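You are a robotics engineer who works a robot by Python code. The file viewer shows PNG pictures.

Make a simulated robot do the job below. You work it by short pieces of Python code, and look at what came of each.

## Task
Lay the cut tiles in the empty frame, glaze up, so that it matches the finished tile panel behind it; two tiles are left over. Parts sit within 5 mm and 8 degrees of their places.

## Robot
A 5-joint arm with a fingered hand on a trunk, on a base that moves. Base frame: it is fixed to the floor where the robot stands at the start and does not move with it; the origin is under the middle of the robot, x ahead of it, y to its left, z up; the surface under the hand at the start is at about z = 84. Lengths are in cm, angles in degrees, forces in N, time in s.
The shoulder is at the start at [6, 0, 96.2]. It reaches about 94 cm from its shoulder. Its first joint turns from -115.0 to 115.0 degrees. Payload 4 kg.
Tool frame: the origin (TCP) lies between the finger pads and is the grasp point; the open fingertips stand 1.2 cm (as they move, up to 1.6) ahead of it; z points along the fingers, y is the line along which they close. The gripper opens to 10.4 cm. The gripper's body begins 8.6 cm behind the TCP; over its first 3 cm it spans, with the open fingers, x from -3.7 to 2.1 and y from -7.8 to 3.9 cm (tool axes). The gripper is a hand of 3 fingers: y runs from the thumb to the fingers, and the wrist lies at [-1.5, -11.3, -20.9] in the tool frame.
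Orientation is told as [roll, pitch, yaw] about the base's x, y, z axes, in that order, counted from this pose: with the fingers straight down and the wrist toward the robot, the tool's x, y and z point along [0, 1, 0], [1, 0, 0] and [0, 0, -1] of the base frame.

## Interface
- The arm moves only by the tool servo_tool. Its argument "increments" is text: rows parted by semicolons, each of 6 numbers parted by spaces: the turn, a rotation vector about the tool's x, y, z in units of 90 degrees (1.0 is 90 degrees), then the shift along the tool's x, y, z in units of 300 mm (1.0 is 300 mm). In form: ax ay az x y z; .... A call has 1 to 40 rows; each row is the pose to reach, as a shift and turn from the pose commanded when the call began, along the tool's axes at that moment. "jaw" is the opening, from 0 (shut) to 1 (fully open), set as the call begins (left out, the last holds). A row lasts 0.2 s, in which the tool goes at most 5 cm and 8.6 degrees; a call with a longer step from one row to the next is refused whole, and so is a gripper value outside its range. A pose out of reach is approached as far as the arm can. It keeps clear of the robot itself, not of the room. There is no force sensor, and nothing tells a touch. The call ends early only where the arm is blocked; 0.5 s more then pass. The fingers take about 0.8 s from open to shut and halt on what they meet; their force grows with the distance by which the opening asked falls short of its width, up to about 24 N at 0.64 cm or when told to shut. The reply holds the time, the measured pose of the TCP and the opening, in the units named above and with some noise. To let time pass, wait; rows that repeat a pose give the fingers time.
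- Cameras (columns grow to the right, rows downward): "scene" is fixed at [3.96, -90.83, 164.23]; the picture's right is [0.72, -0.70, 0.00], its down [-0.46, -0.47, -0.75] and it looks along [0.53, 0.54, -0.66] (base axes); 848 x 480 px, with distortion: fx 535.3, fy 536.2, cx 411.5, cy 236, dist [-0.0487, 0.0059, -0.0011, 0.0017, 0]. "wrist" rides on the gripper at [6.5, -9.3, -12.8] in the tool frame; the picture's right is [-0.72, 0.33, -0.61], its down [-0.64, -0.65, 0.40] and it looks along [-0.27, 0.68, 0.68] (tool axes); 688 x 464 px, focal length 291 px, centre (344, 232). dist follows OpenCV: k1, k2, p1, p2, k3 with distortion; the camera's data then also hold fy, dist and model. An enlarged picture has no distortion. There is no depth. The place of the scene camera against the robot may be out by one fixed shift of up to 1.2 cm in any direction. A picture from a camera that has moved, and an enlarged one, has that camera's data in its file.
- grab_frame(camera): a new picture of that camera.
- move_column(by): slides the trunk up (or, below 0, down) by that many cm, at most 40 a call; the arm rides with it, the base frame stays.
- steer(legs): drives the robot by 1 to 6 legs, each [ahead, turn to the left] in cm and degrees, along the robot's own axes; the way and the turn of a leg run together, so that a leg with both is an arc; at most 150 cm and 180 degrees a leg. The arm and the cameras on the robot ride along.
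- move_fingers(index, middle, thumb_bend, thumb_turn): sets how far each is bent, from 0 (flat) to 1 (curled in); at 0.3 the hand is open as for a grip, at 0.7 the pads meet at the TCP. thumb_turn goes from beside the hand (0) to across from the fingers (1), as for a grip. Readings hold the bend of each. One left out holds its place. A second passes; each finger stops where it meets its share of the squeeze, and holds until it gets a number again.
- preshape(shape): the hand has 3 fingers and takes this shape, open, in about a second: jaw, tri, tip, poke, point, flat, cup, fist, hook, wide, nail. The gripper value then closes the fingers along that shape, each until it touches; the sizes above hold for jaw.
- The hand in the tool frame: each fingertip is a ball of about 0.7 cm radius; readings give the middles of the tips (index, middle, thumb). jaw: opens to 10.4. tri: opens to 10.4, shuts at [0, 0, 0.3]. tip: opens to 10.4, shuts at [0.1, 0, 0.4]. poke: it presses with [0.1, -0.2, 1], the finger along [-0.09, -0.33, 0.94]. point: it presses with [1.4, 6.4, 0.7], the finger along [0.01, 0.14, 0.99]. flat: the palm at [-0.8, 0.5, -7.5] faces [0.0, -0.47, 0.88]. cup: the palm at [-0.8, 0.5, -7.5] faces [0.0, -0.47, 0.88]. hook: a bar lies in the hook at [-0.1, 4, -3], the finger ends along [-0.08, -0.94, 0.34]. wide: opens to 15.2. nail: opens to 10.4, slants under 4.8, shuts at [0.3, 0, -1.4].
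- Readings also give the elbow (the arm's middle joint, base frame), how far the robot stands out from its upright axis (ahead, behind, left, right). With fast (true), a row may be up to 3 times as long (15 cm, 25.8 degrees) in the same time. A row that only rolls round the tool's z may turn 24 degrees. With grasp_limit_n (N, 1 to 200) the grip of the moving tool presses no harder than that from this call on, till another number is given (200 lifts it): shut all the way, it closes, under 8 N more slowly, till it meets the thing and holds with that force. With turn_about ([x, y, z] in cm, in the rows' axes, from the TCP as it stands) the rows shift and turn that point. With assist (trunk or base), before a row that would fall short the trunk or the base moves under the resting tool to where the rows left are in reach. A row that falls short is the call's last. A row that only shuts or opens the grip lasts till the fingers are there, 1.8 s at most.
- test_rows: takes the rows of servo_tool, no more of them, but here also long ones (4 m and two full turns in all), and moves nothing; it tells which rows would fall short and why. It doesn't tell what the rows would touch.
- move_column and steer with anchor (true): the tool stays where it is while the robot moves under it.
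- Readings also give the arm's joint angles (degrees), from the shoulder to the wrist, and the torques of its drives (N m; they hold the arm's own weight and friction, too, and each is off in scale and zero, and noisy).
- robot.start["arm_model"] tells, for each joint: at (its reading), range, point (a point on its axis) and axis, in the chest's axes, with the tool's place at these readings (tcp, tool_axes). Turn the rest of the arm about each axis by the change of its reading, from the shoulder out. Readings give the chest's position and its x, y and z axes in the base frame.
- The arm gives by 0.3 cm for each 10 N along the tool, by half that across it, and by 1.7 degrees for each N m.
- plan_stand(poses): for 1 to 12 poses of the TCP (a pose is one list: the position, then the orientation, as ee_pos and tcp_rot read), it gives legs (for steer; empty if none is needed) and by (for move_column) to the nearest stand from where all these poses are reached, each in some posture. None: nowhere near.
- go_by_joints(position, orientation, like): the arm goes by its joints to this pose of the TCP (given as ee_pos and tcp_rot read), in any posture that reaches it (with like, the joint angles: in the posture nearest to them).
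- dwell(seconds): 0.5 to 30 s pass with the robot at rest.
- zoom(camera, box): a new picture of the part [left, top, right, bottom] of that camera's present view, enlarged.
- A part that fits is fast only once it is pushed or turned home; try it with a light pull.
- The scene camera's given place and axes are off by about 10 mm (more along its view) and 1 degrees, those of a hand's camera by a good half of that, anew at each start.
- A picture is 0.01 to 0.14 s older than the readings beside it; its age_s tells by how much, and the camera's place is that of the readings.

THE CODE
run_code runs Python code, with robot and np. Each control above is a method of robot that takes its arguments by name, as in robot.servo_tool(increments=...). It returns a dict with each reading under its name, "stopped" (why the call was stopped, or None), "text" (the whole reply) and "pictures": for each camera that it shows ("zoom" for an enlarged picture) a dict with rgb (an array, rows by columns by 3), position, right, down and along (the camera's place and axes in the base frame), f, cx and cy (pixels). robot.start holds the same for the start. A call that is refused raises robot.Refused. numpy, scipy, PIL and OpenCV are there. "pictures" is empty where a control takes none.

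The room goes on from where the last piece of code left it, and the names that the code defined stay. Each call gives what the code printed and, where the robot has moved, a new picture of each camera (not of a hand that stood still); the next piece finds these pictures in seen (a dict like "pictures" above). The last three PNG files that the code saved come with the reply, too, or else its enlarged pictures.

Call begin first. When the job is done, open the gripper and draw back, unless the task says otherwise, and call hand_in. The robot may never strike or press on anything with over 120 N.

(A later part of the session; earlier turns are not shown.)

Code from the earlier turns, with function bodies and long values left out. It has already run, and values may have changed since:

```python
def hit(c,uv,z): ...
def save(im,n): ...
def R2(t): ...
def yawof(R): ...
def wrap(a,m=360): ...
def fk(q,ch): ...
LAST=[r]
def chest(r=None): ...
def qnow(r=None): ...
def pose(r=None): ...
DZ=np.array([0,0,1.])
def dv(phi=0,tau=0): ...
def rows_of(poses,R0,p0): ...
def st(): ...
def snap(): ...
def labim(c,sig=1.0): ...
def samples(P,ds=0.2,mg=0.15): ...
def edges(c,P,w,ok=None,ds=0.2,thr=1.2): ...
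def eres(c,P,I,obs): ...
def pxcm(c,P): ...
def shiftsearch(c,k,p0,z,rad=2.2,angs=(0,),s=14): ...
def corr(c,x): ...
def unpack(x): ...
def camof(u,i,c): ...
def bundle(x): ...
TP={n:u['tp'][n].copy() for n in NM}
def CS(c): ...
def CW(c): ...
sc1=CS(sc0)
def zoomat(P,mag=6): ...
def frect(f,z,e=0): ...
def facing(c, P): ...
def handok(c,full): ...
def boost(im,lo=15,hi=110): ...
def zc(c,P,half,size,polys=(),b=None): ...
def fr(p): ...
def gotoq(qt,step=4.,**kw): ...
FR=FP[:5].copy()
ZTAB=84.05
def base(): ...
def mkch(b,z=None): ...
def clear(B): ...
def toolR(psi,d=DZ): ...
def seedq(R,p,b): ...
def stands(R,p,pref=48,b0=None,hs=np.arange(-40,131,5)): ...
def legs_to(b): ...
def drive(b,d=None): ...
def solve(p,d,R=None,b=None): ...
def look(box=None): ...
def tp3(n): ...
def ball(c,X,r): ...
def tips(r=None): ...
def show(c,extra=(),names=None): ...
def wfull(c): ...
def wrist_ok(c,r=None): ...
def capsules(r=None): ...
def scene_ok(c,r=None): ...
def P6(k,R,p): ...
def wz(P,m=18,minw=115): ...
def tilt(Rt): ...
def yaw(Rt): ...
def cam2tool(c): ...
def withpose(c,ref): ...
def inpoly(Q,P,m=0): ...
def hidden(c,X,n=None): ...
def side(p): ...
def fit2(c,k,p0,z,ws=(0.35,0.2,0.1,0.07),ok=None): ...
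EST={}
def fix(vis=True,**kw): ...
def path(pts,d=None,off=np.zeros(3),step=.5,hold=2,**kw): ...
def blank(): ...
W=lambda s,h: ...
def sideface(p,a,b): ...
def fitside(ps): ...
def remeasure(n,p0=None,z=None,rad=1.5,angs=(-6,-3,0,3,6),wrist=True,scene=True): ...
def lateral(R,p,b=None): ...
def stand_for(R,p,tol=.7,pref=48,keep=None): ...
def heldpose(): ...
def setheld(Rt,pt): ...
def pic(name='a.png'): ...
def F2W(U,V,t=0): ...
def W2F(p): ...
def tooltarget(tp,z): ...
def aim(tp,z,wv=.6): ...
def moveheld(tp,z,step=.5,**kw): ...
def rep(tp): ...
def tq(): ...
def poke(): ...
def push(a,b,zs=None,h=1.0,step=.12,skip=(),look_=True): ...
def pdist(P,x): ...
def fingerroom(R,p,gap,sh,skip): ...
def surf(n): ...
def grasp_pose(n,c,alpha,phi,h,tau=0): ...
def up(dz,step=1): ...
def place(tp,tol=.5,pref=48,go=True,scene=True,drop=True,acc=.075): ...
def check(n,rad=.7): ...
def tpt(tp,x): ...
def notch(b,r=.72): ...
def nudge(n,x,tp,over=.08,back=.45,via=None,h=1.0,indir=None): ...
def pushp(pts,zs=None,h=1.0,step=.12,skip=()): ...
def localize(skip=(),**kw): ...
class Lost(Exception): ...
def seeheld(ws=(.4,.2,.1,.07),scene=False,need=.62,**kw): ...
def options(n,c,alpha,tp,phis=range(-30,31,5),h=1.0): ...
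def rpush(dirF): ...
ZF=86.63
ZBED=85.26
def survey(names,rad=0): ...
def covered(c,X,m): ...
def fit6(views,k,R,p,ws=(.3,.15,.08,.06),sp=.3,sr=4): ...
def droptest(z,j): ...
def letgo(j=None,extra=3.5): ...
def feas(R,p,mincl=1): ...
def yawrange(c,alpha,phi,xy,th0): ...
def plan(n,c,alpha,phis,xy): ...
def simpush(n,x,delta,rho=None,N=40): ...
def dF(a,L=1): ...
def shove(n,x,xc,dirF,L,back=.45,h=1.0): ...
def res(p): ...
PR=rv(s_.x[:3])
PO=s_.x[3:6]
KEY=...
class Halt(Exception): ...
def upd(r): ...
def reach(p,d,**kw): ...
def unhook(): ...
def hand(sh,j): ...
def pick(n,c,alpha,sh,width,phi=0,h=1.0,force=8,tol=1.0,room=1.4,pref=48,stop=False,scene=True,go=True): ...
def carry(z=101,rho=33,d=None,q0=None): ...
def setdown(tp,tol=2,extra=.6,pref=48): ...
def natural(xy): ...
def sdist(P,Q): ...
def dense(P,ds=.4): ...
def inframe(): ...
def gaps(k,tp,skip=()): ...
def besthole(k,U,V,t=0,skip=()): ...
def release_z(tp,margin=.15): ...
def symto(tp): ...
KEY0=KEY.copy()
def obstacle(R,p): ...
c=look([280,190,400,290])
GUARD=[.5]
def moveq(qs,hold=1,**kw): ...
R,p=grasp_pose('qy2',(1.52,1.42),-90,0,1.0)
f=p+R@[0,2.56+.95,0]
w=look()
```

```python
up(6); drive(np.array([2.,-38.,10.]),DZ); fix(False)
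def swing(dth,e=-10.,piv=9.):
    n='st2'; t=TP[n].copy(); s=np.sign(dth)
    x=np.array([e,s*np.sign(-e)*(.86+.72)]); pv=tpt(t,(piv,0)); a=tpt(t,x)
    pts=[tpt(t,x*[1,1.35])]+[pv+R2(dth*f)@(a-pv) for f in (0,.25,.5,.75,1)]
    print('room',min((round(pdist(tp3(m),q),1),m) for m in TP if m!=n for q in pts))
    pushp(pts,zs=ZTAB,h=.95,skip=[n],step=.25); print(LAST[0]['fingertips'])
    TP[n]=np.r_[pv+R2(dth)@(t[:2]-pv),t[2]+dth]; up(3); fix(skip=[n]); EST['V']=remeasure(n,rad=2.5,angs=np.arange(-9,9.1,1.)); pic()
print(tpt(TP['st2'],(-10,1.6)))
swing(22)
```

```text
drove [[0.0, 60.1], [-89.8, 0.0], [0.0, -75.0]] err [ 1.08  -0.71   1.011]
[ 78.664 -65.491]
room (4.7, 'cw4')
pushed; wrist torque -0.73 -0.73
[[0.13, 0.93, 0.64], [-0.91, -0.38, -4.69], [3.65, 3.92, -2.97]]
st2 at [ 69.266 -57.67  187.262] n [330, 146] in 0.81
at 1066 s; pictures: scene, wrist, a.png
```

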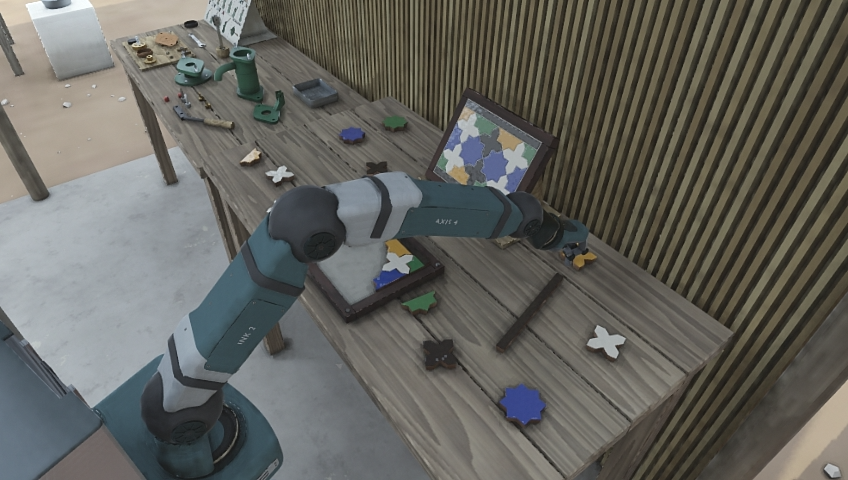

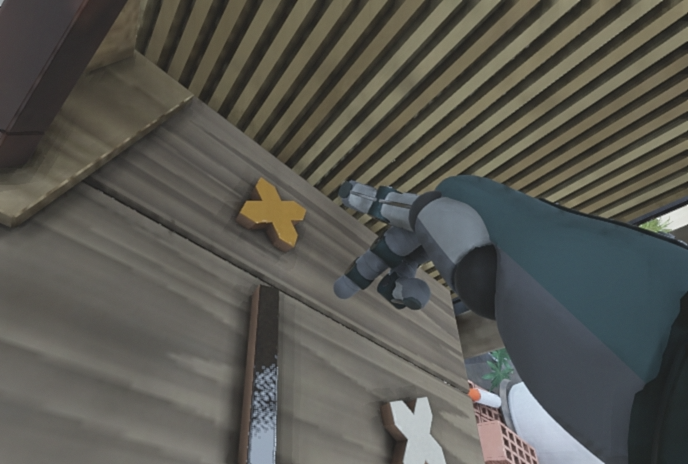

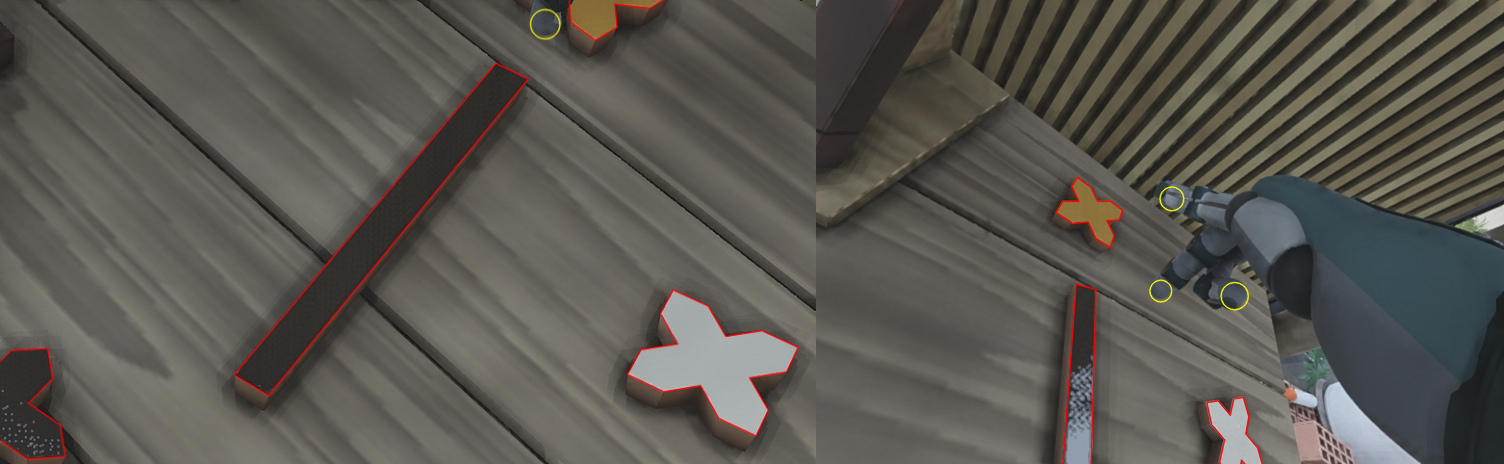

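```python
swing(23,e=-8.5,piv=13); swing(23,e=-8.,piv=13)
R,p=grasp_pose('st2',(0,0),90,0,.92); print(stands(R,p)[:1])
```

```text
room (8.0, 'cy')
pushed; wrist torque -0.73 -0.7
[[0.1, 1.03, 0.63], [-0.91, -0.38, -4.69], [3.65, 3.95, -2.97]]
st2 at [ 67.765 -52.739 210.174] n [241, 160] in 0.63
room (10.6, 'st1')
pushed; wrist torque -0.72 -0.69
[[0.1, 1.03, 0.57], [-0.91, -0.38, -4.69], [3.72, 3.89, -3.07]]
st2 at [ 64.253 -48.501 232.797] n [265, 182] in 0.75
[(np.float64(7.218616980725898), array([  4.063, -11.033,  20.   ]), np.float64(56.0), np.float64(-37.2048459121731), np.float64(5.357085167764858))]
at 1101 s; pictures: scene, wrist, a.png
```

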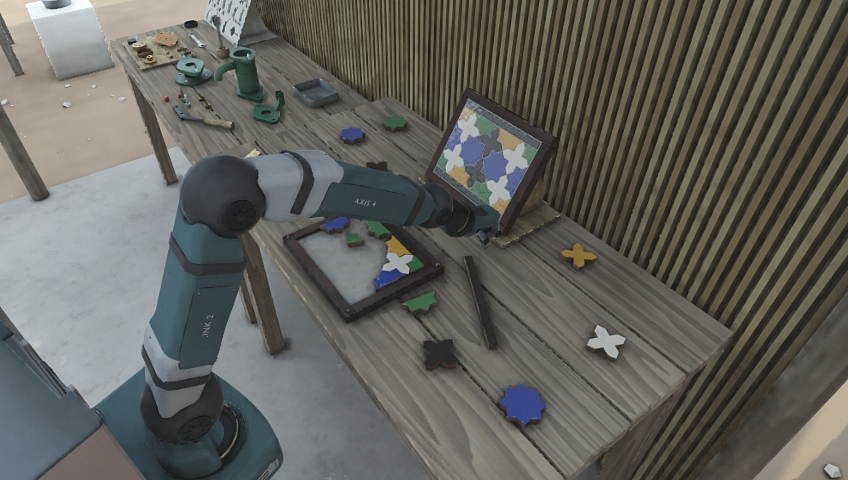

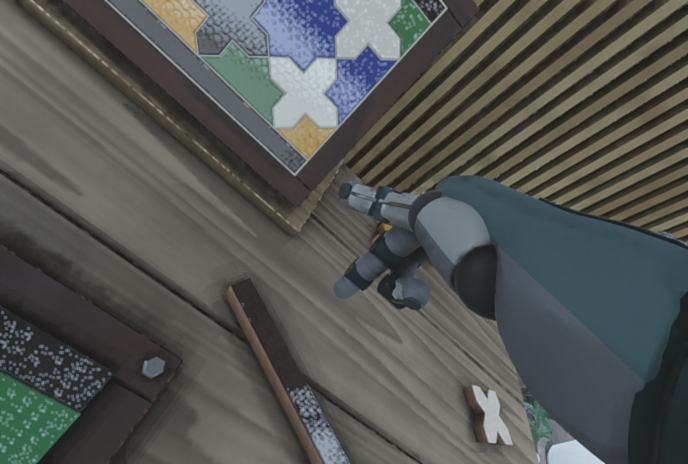

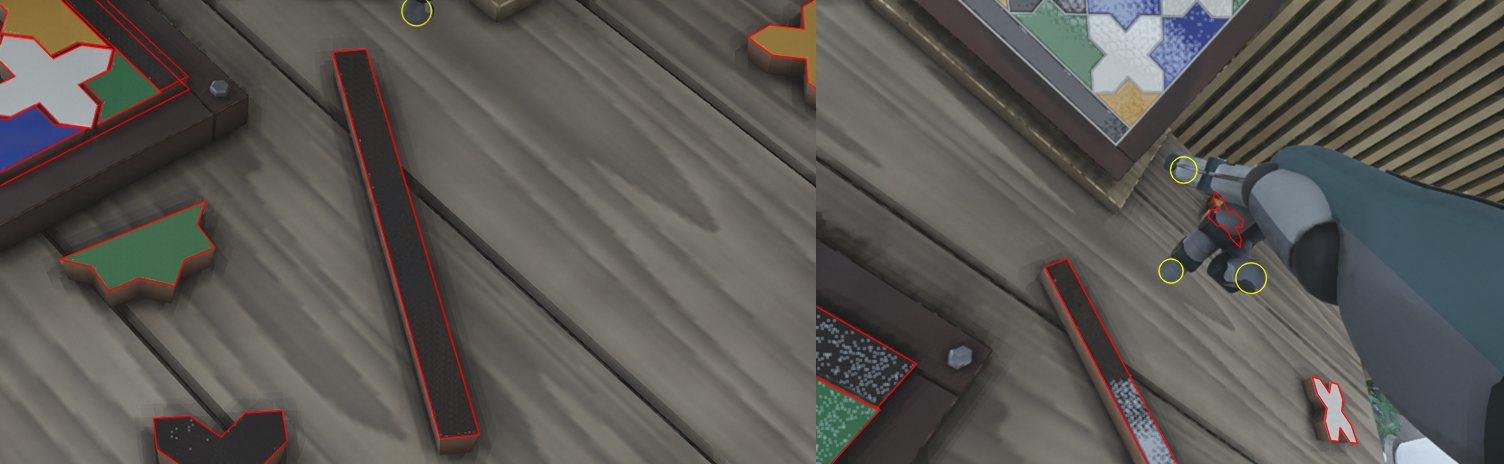

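```python
def unhook():
    R,p=pose()
    if p[2]<93 or obstacle(R,p)<14: carry(d=DZ)
    upd(robot.preshape(shape='flat')); upd(robot.dwell(seconds=.5)); upd(robot.preshape(shape='jaw')); upd(robot.dwell(seconds=.7))
pick('st2',(-.05,0),90,'jaw',1.7,h=.9,force=6,tol=.7); pic('b.png')
```

```text
room ['hg1 6.2 rail 9.1', 'hg1 11.3 rail 11.5', 'hg1 11.3 rail 12.7'] obst 13.6
drove [[0.0, 76.9], [27.7, 0.0], [0.0, -67.9]] err [-0.123 -0.317 -0.458]
base [  4.  -11.3  19.5] rho 55.9 yaw err 0.36 q0 57
at grasp: err [-0.05 -0.06  0.08] yaw err 0.4 tq -0.67 -0.68 ['cy', 'sb2']
gap 1.18 [0.56, 1.2, 0.45] [-0.03, -1.48, 0.31]
held st2 tilt 0.9 moved [-0.03  0.01  0.07] [ 0.8 -0.5 -0.9] n [144, 111] in 0.98 sc 0.96 lm 2
at 1130 s; pictures: scene, wrist, b.png
```

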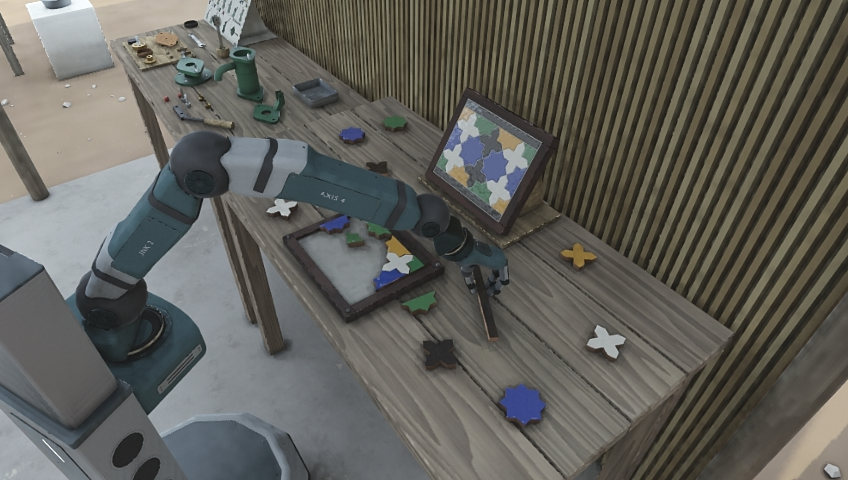

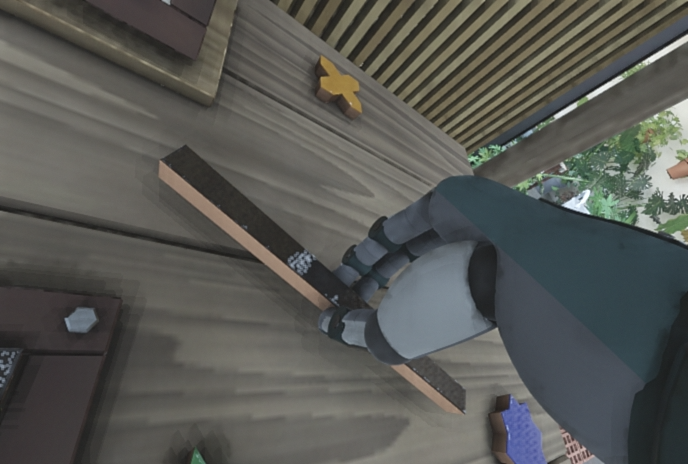

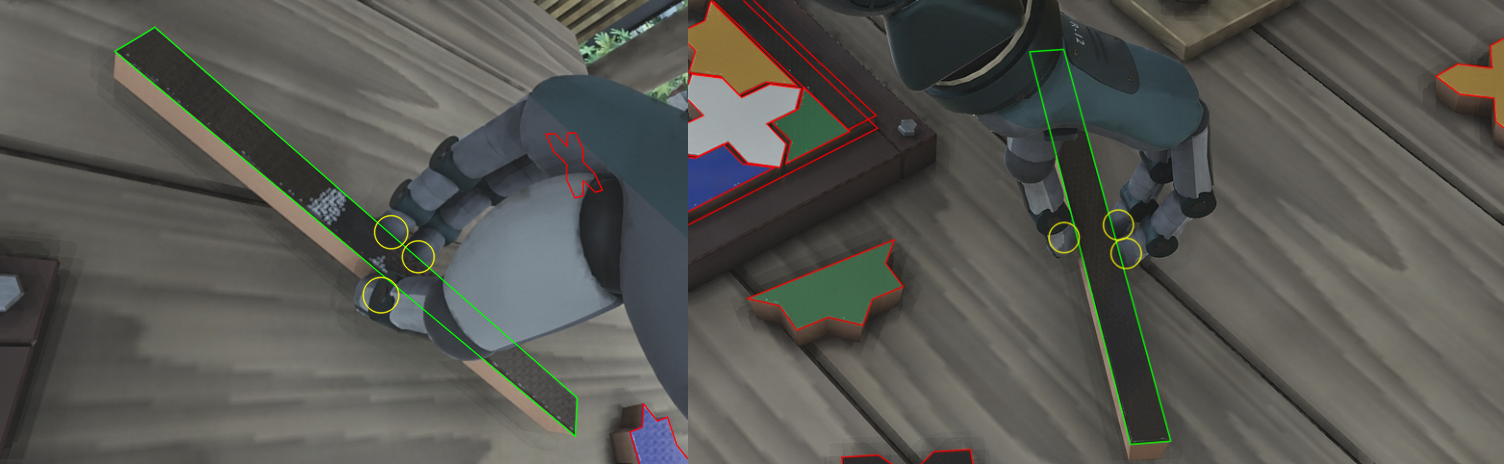

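```python
tp=F2W(0,-6.4,0); R,p=tooltarget(tp,ZF); d=R.T@[0,0,-1.]; print(yawof(R),release_z(tp)-ZF)
up(6,1.2); stand_for(R,p,tol=.6,keep=d); reach(p+[0,0,3.5],d); seeheld(scene=True); rep(tp)
moveheld(tp,ZF+1.25,wv=1); seeheld(scene=True); rep(tp)
Rt,pt=heldpose(); e=W2F(np.r_[pt[:2],yaw(Rt)]); print(e)
if abs(e[0])>.08: moveheld(tp,ZF+1.2,wv=1); seeheld(scene=True); rep(tp)
moveheld(tp,ZF+.45,step=.2,wv=1); seeheld(scene=True); rep(tp); print(tq()); pic()
```

```text
-7.196952016508272 0.04000000000000625
base [-10.7 -16.6  19.6] rho 43.1 yaw err 0.06 q0 28
held st2 tilt 0.5 moved [-0.05 -0.02  0.02] [-0.6  0.  -1.2] n [142, 111] in 0.98 sc 0.95 lm 6
   off: xy [ 0.14 -0.16] yaw -1.37 max 0.48 dz range 0.21 z 90.34
held st2 tilt 0.5 moved [-0.01  0.01  0.02] [0.3 0.2 0.1] n [142, 113] in 0.97 sc 0.94 lm 6
   off: xy [-0.08  0.06] yaw -0.71 max 0.24 dz range 0.19 z 88.03
[-0.048 -6.486 -0.714]
held st2 tilt 1.3 moved [ 0.02 -0.09 -0.04] [-0.6 -0.1 -0.3] n [144, 111] in 0.98 sc 0.96 lm 6
   off: xy [ 0.02 -0.16] yaw -0.77 max 0.26 dz range 0.56 z 87.09
-0.71
at 1142 s; pictures: scene, wrist, a.png
```

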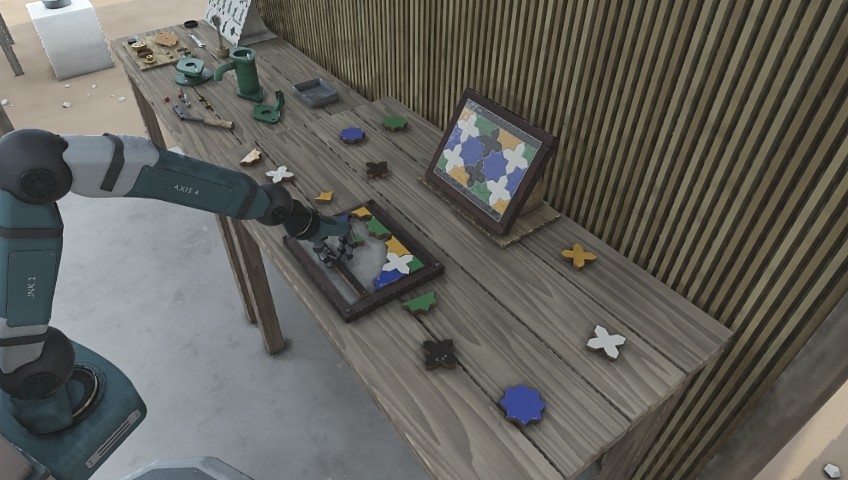

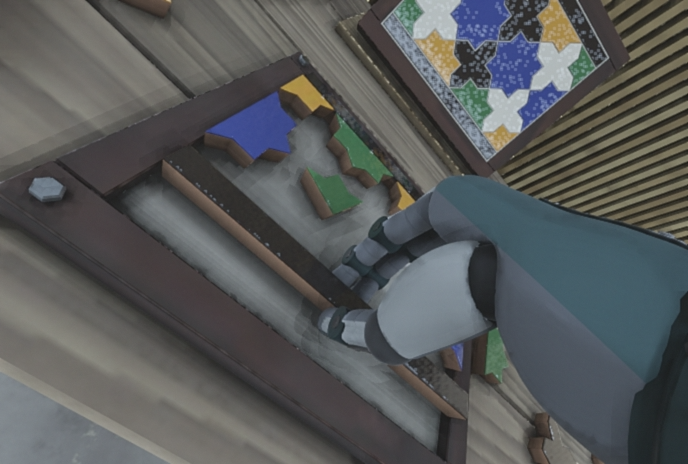

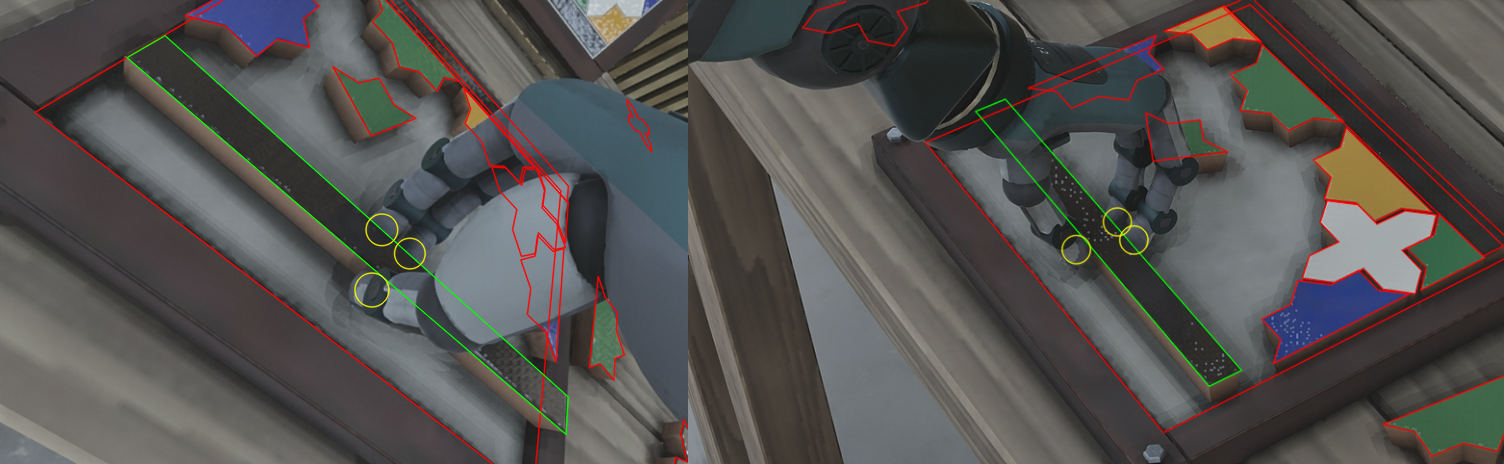

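```python
path([EST['p']+np.r_[dF(180,.16),0]]); path([EST['p']+[0,0,-.3]],step=.1); seeheld(scene=True); rep(tp); print(tq())
Rt,pt=heldpose(); path([EST['p']+[0,0,ZF+.06-pt[2]]],step=.1); seeheld(scene=True); rep(tp); print(tq())
letgo(extra=.4)
```

```text
held st2 tilt 0.2 moved [-0.03  0.03  0.04] [ 1.1 -0.1  0.1] n [145, 110] in 0.93 sc 0.91 lm 6
   off: xy [0.02 0.13] yaw -0.61 max 0.19 dz range 0.08 z 86.78
-0.66
held st2 tilt 0.1 moved [ 0.03  0.   -0.02] [ 0.2  0.1 -0.1] n [146, 109] in 0.94 sc 0.92 lm 6
   off: xy [0.01 0.09] yaw -0.70 max 0.18 dz range 0.03 z 86.63
-0.57
st2 at [ 49.005 -21.152 -99.305] n [192, 203] in 0.96
  free fit: dz 0.11 tilt 1.3 n [144, 151] in 0.98 | in frame [-0.1  -6.42 -0.8 ]
at 1148 s; pictures: scene, wrist, a.png
```

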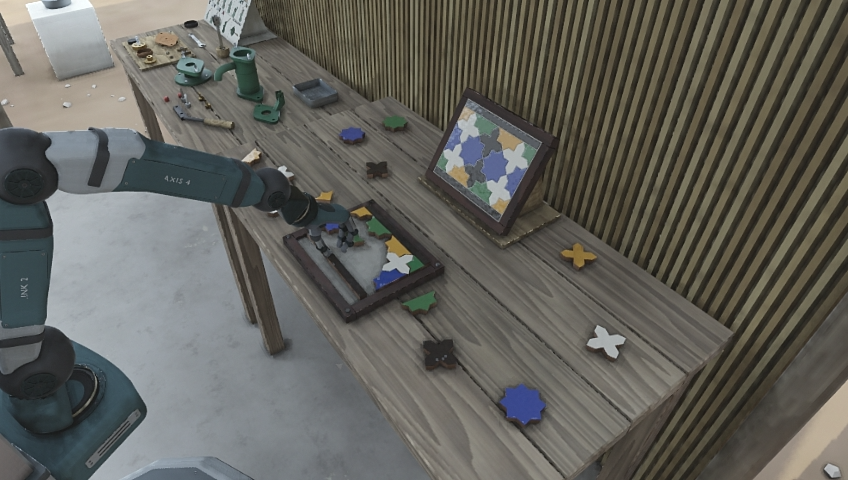

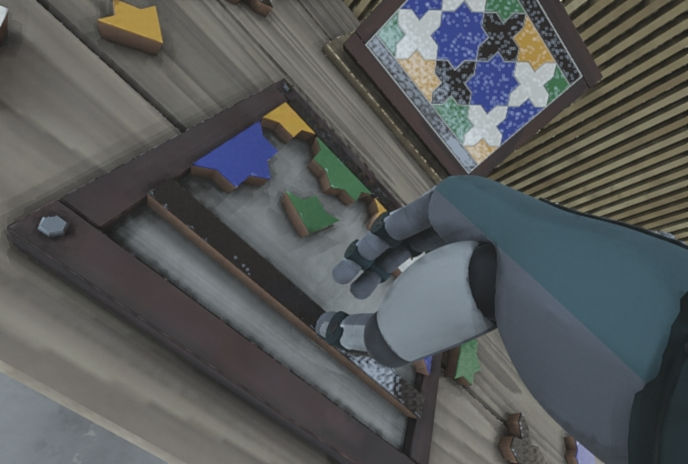

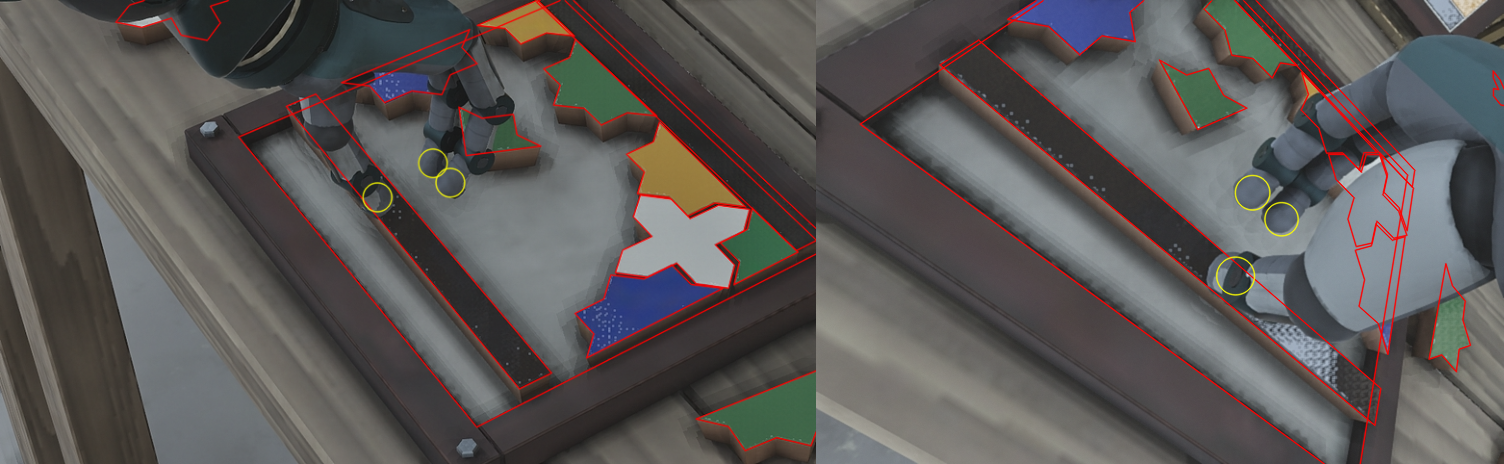

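```python
hand('jaw',.7); ft=np.array(LAST[0]['fingertips']); off=(ft[0]+ft[1])/2; d=dv(0,10)
Wf=lambda U,V,h: np.r_[F2W(U,V)[:2],ZBED+h]
path([Wf(0,-4.3,3)],d,off,step=.8); fix(skip=['st2']); path([Wf(0,-4.3,1.0)],d,off,step=.3); print(tq())
path([Wf(0,-7.3,1.0)],d,off,step=.15); print(tq()); fix(); print(W2F(np.r_[(EST['p']+EST['R']@off)[:2],0]))
path([Wf(0,-7.62,1.0)],d,off,step=.08); print(tq())
path([Wf(0,-7.2,1.0),Wf(0,-7.,5)],d,off,step=.4); TP['st2']=F2W(0,-9.05,0); check('st2',rad=.5)
```

```text
-0.52
-0.32
[-0.075 -7.243 98.503]
-0.31
st2 at [ 46.613 -20.816 -98.943] n [294, 213] in 0.90
  free fit: dz -0.04 tilt 0.7 n [221, 160] in 0.91 | in frame [-0.08 -8.83 -0.44]
at 1162 s; pictures: scene, wrist, a.png
```

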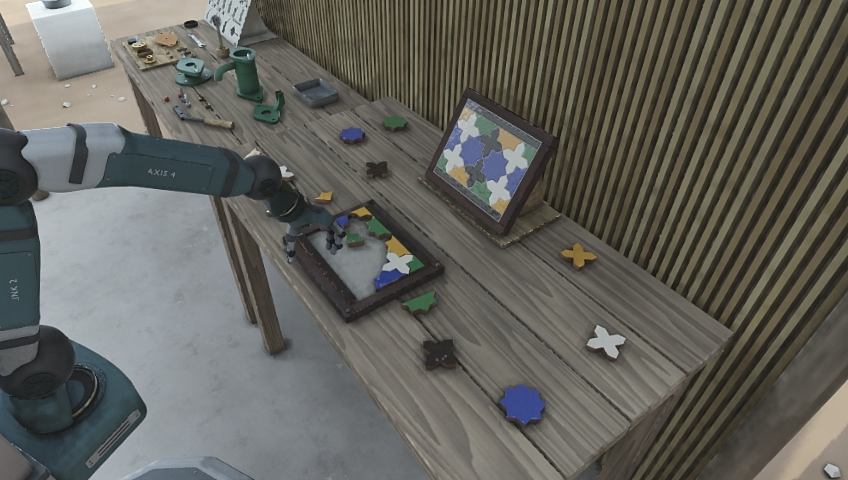

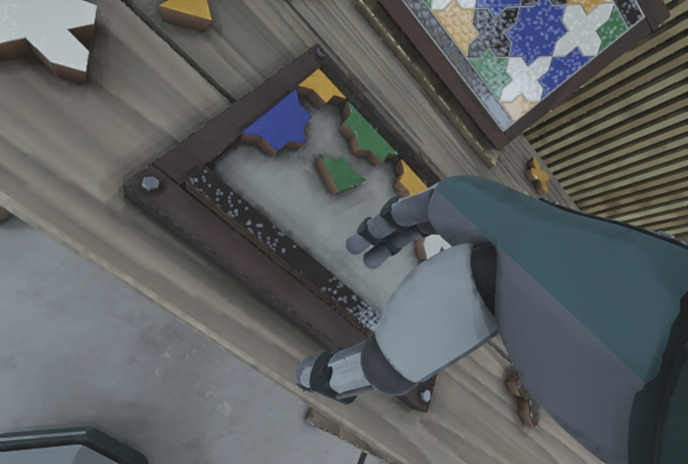

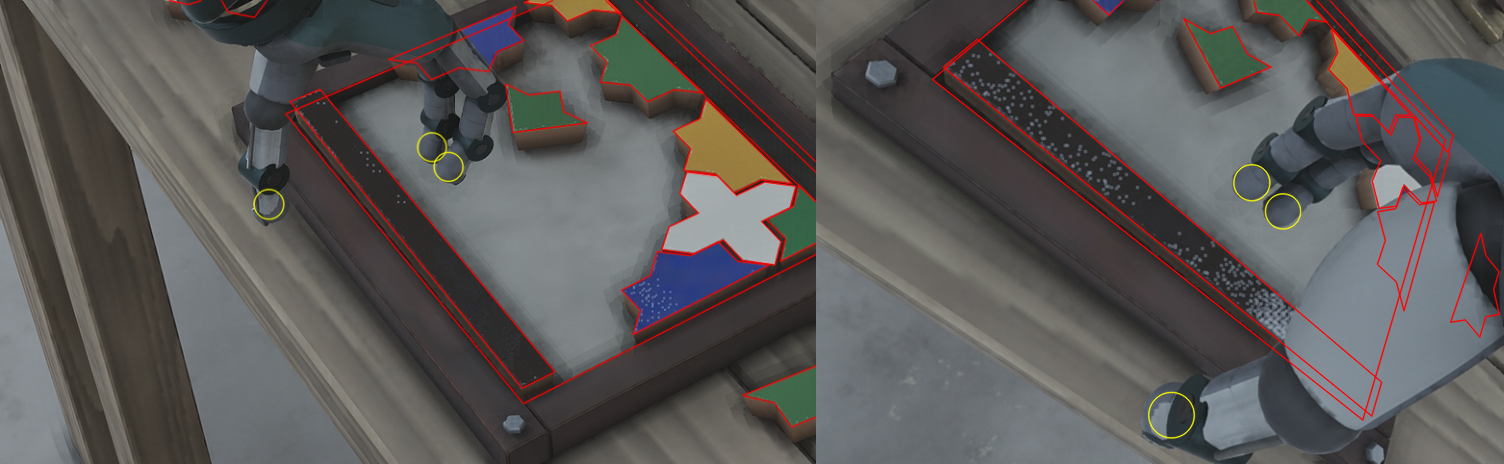

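```python
up(4); pick('qg2',(1.52,1.42),90,'tip',2.72,phi=25,h=1.0)
setdown(F2W(-7.4,-5.3,0),tol=1.2,extra=.4)
```

```text
room ['hg2 5.9 rail 9.1', 'hb1 2.3 rail 5.4'] obst 23.9
drove [[0.0, -94.9], [27.2, 0.0], [0.0, 45.3]] err [ 0.077 -0.004  1.205]
base [ -3.8 -43.  -28.8] rho 47.8 yaw err -0.04 q0 -56
at grasp: err [-0.06  0.01 -0.04] yaw err -0.2 tq -0.6 -0.61 ['hb1', 'qg2', 'qy2', 'hy2', 'cw2', 'ck1']
gap 2.51 [0.18, 1.93, 0.43] [0.04, -1.79, 0.21]
held qg2 tilt 1.7 moved [ 0.11  0.14 -0.06] [-1.2 -1.1  1.4] n [18, 27] in 0.98 sc 1.00 lm 6
drove [[0.0, -63.0], [-63.5, 0.0], [0.0, 111.9]] err [-0.906 -1.3    1.137]
base [-0.9 20.  21.1] rho 47.1 yaw err -0.07 q0 59
held qg2 tilt 0.8 moved [-0.   -0.01  0.06] [ 0.4 -0.8 -0.1] n [16, 31] in 0.94 sc 0.94 lm 4
held qg2 tilt 0.5 moved [-0.02 -0.01 -0.01] [-0.2 -0.2  0.4] n [17, 31] in 0.92 sc 0.92 lm 5
held qg2 tilt 0.3 moved [-0.03  0.04  0.03] [-0.1 -0.1  0.1] n [16, 30] in 0.96 sc 0.94 lm 5
   off: xy [-0.02  0.14] yaw 1.31 max 0.20 dz range 0.02 z 86.77
tq -0.8
qg2 at [ 51.106 -14.007 -97.546] n [78, 66] in 0.79
  free fit: dz -0.03 tilt 0.1 n [78, 68] in 0.95 | in frame [-7.48 -5.4   0.96]
at 1221 s; pictures: scene, wrist, a.png
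```

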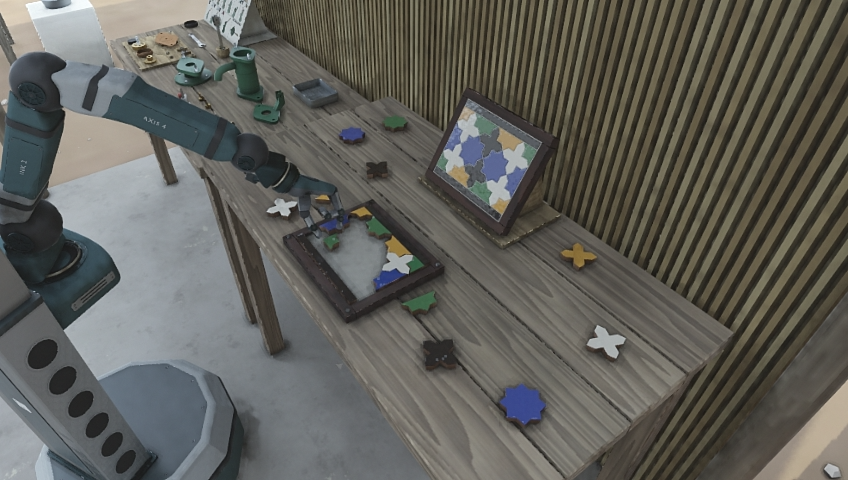

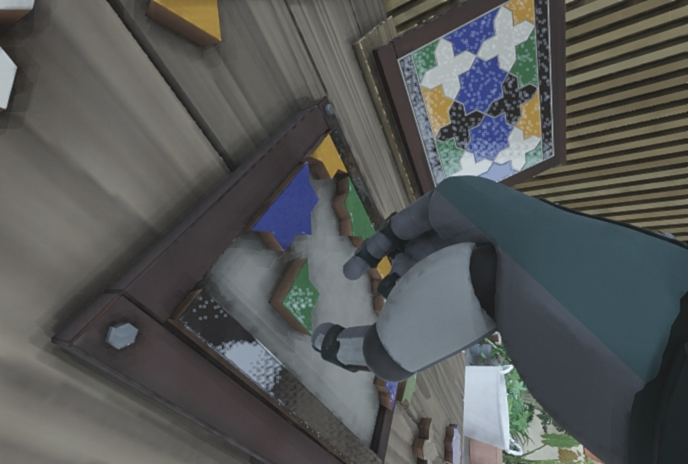

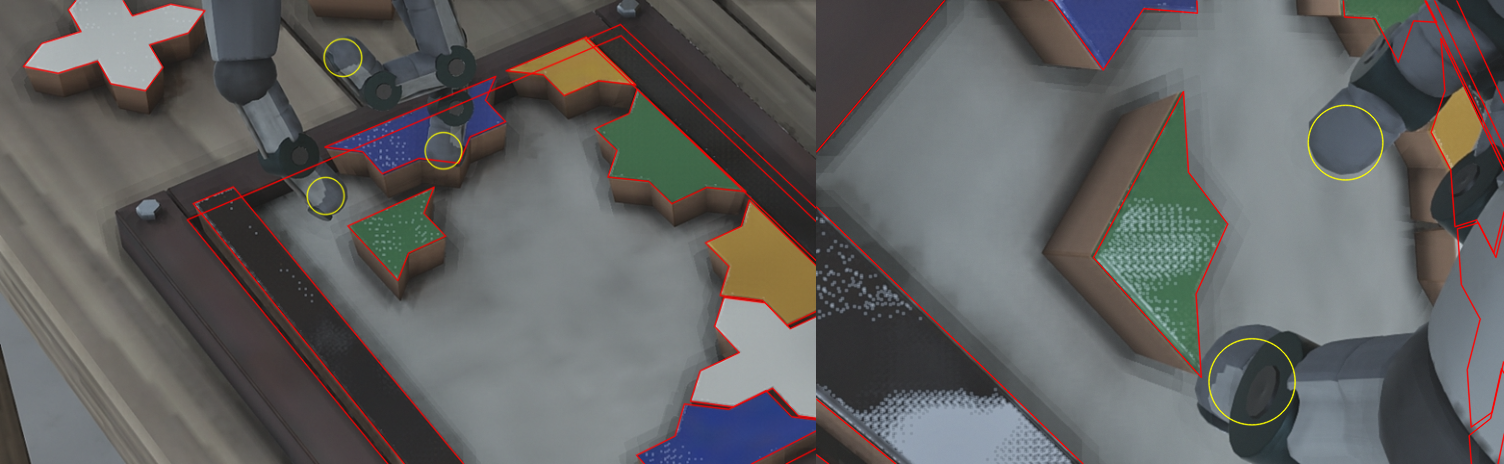

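```python
up(4); pick('qy2',(1.42,1.52),0,'tip',2.72,phi=20,h=1.0)
setdown(F2W(7.4,-5.3,90),tol=1.2,extra=.4)
```

```text
room ['cw2 6.2 rail 5.9', 'cw2 8.7 rail 10.6'] obst 23.0
drove [[0.0, -110.7], [33.9, 0.0], [0.0, 49.5]] err [1.035 0.099 2.129]
base [  0.4 -13.9 -37.9] rho 46.8 yaw err 0.11 q0 -55
at grasp: err [0.04 0.07 0.05] yaw err 0.5 tq -0.61 -0.63 ['cw2', 'qy2', 'cw1', 'sb1']
gap 2.41 [0.05, 1.87, 0.35] [0.01, -1.9, 0.2]
held qy2 tilt 1.1 moved [0.09 0.08 0.08] [-1.   0.5 -1.1] n [36, 32] in 0.99 sc 1.04 lm 3
drove [[0.0, -26.6], [-17.3, 0.0], [0.0, 89.6]] err [-0.119  0.19   1.078]
base [-7.2  1.9 26.1] rho 48.3 yaw err -0.20 q0 57
held qy2 tilt 2.4 moved [-0.01 -0.03 -0.02] [ 1.9 -1.7  1.1] n [35, 39] in 0.99 sc 0.95 lm 6
held qy2 tilt 1.0 moved [ 0.01 -0.04 -0.03] [ 0.   0.  -0.2] n [34, 37] in 0.97 sc 1.00 lm 6
held qy2 tilt 0.4 moved [-0.02  0.02  0.12] [-0.8  0.6  0.5] n [35, 36] in 0.99 sc 0.96 lm 5
   off: xy [0.1  0.08] yaw 2.76 max 0.25 dz range 0.03 z 86.61
tq -0.35
qy2 at [ 49.15  -28.758  -5.45 ] n [65, 68] in 0.94
  free fit: dz -0.02 tilt 0.4 n [66, 68] in 0.99 | in frame [ 7.4  -5.15 93.05]
at 1275 s; pictures: scene, wrist, a.png
```

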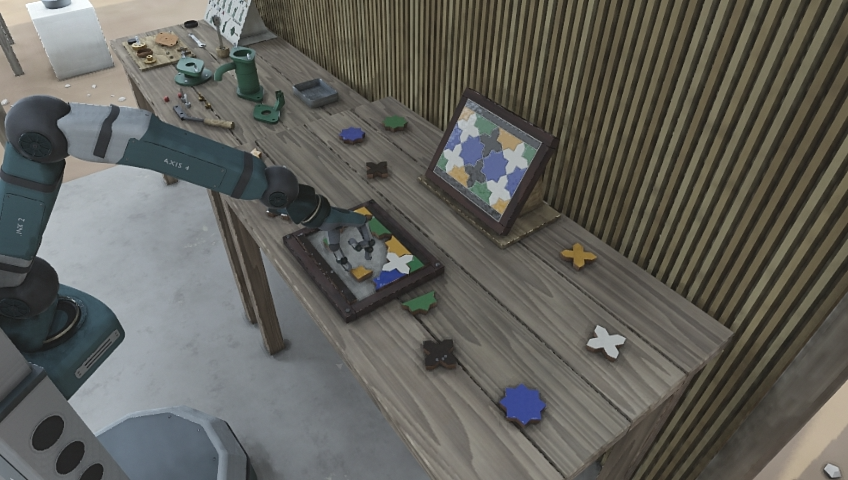

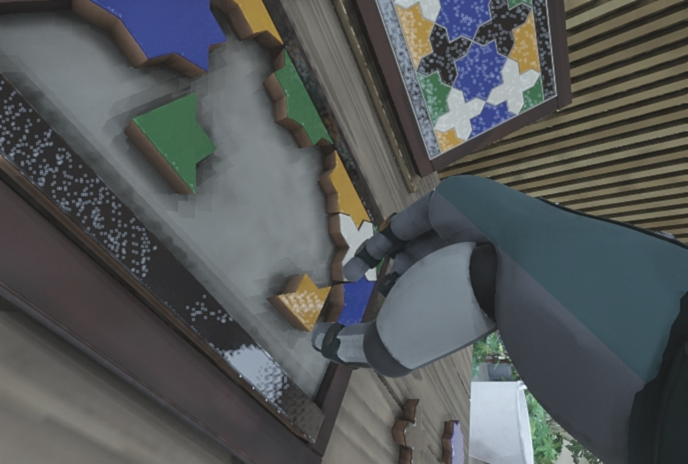

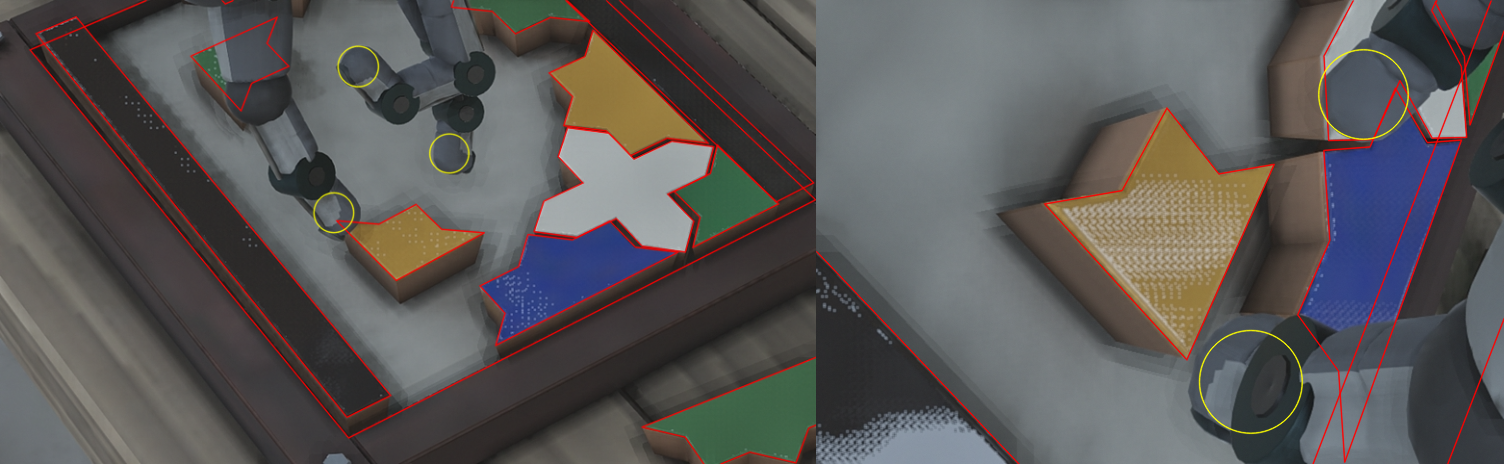

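```python
up(5); drive(np.array([-3.,-8.,30.]),DZ); fix(False)
def fresh(n,rad=1.0,a=12):
    fix(skip=[n]); remeasure(n,rad=rad,angs=range(-a,a+1,3)); check(n,rad=0)
def nudge(n,x,tp,over=.08,back=.45,h=1.0,indir=None,also=()):
    a=tpt(TP[n],x); b=tpt(tp,x); u=(b-a)/np.linalg.norm(b-a); L=np.linalg.norm(b-a)
    w=u if indir is None else R2(TP[n][2]+indir)[:,0]
    s=a-w*back; print('start room',[(m,round(pdist(tp3(m),s),2)) for m in TP if pdist(tp3(m),s)<1.6],'rail %.2f'%-pdist(frect(FR,0),s),'dir',wrap(np.degrees(np.arctan2(u[1],u[0]))-FR[2]).round(0),'len %.2f'%L)
    pushp([s,a,b+u*over],zs=surf(n),h=h,skip=[n]+list(also)); TP[n]=np.array(tp,float)
    if L>.8: fresh(n)
    else: check(n)
c=W2F(TP['qy2']); nudge('qy2',(2.78+.68,1.6),F2W(c[0],-8.22,90),over=.0,indir=180)
c=W2F(TP['qg2']); nudge('qg2',(1.6,2.78+.68),F2W(c[0],-8.22,0),over=.0,indir=270)
```

```text
drove [[0.0, 86.7], [-10.7, 0.0], [0.0, -82.7]] err [-0.01  -0.01  -0.436]
start room [('qy2', 1.12)] rail 6.53 dir -87.0 len 2.99
pushed; wrist torque -0.72 -0.66
qy2 at [ 46.345 -28.533  -6.746] n [78, 78] in 1.00
qy2 at [ 46.342 -28.54   -6.715] n [78, 78] in 1.00
  free fit: dz 0.02 tilt 0.2 n [78, 78] in 0.96 | in frame [ 7.6  -7.96 91.79]
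start room [('qg2', 1.12)] rail 6.18 dir -89.0 len 2.85
pushed; wrist torque -0.64 -0.79
qg2 at [ 48.564 -13.505 -98.928] n [78, 78] in 0.92
qg2 at [ 48.563 -13.504 -98.916] n [78, 78] in 0.89
  free fit: dz -0.03 tilt 0.4 n [78, 78] in 0.98 | in frame [-7.6  -7.99 -0.41]
at 1323 s; pictures: scene, wrist, a.png
```

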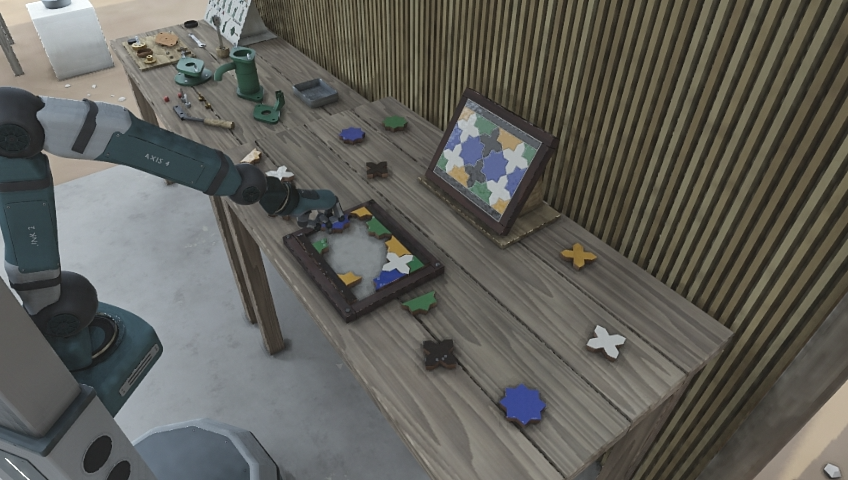

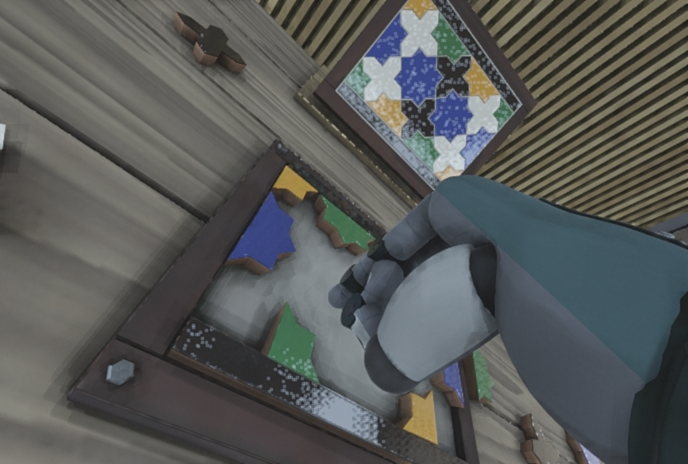

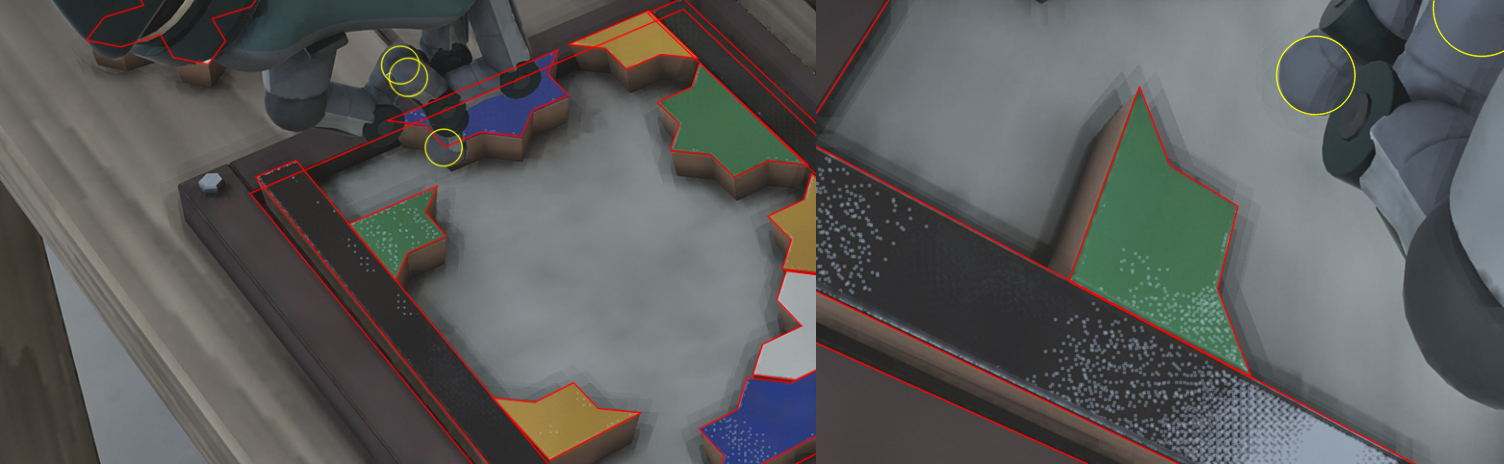

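```python
c=W2F(TP['qg2']); nudge('qg2',(1.6,2.78+.47),F2W(c[0],-8.3,0),over=.03,back=.65,indir=270)
c=W2F(TP['qy2']); nudge('qy2',(2.78+.47,1.6),F2W(c[0],-8.3,90),over=.03,back=.65,indir=180)
nudge('qy2',(1.6,2.78+.7),F2W(12.12,-8.28,90),over=0,indir=270)
nudge('qg2',(2.78+.7,1.6),F2W(-12.12,-8.28,0),over=0,indir=180)
```

```text
start room [('qg2', 1.11)] rail 5.83 dir -94.0 len 0.30
pushed; wrist torque -0.69 -0.53
qg2 at [ 48.354 -13.488 -99.379] n [78, 78] in 0.96
  free fit: dz -0.02 tilt 0.5 n [78, 78] in 0.99 | in frame [-7.58 -8.19 -0.88]
start room [('qy2', 1.11)] rail 5.81 dir -71.0 len 0.31
pushed; wrist torque -0.71 -0.74
qy2 at [ 46.04  -28.474  -8.428] n [78, 78] in 1.00
  free fit: dz 0.02 tilt 0.3 n [78, 78] in 0.95 | in frame [ 7.58 -8.27 90.08]
start room [('qy2', 1.13), ('st2', 1.33)] rail 3.25 dir -0.0 len 4.54
pushed; wrist torque -0.7 -0.73
qy2 at [ 45.419 -32.664 -13.099] n [78, 52] in 0.95
qy2 at [ 45.426 -32.656 -12.988] n [78, 51] in 1.00
  free fit: dz 0.00 tilt 0.5 n [78, 51] in 0.99 | in frame [11.81 -8.26 85.51]
start room [('qg2', 1.13), ('st2', 1.29)] rail 3.27 dir -180.0 len 4.56
pushed; wrist torque -0.61 -0.68
qg2 at [ 48.979  -9.012 -96.733] n [55, 78] in 0.94
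qg2 at [ 48.979  -9.008 -96.721] n [55, 78] in 0.93
  free fit: dz -0.03 tilt 0.8 n [55, 78] in 0.98 | in frame [-12.11  -8.24   1.78]
at 1371 s; pictures: scene, wrist, a.png
```

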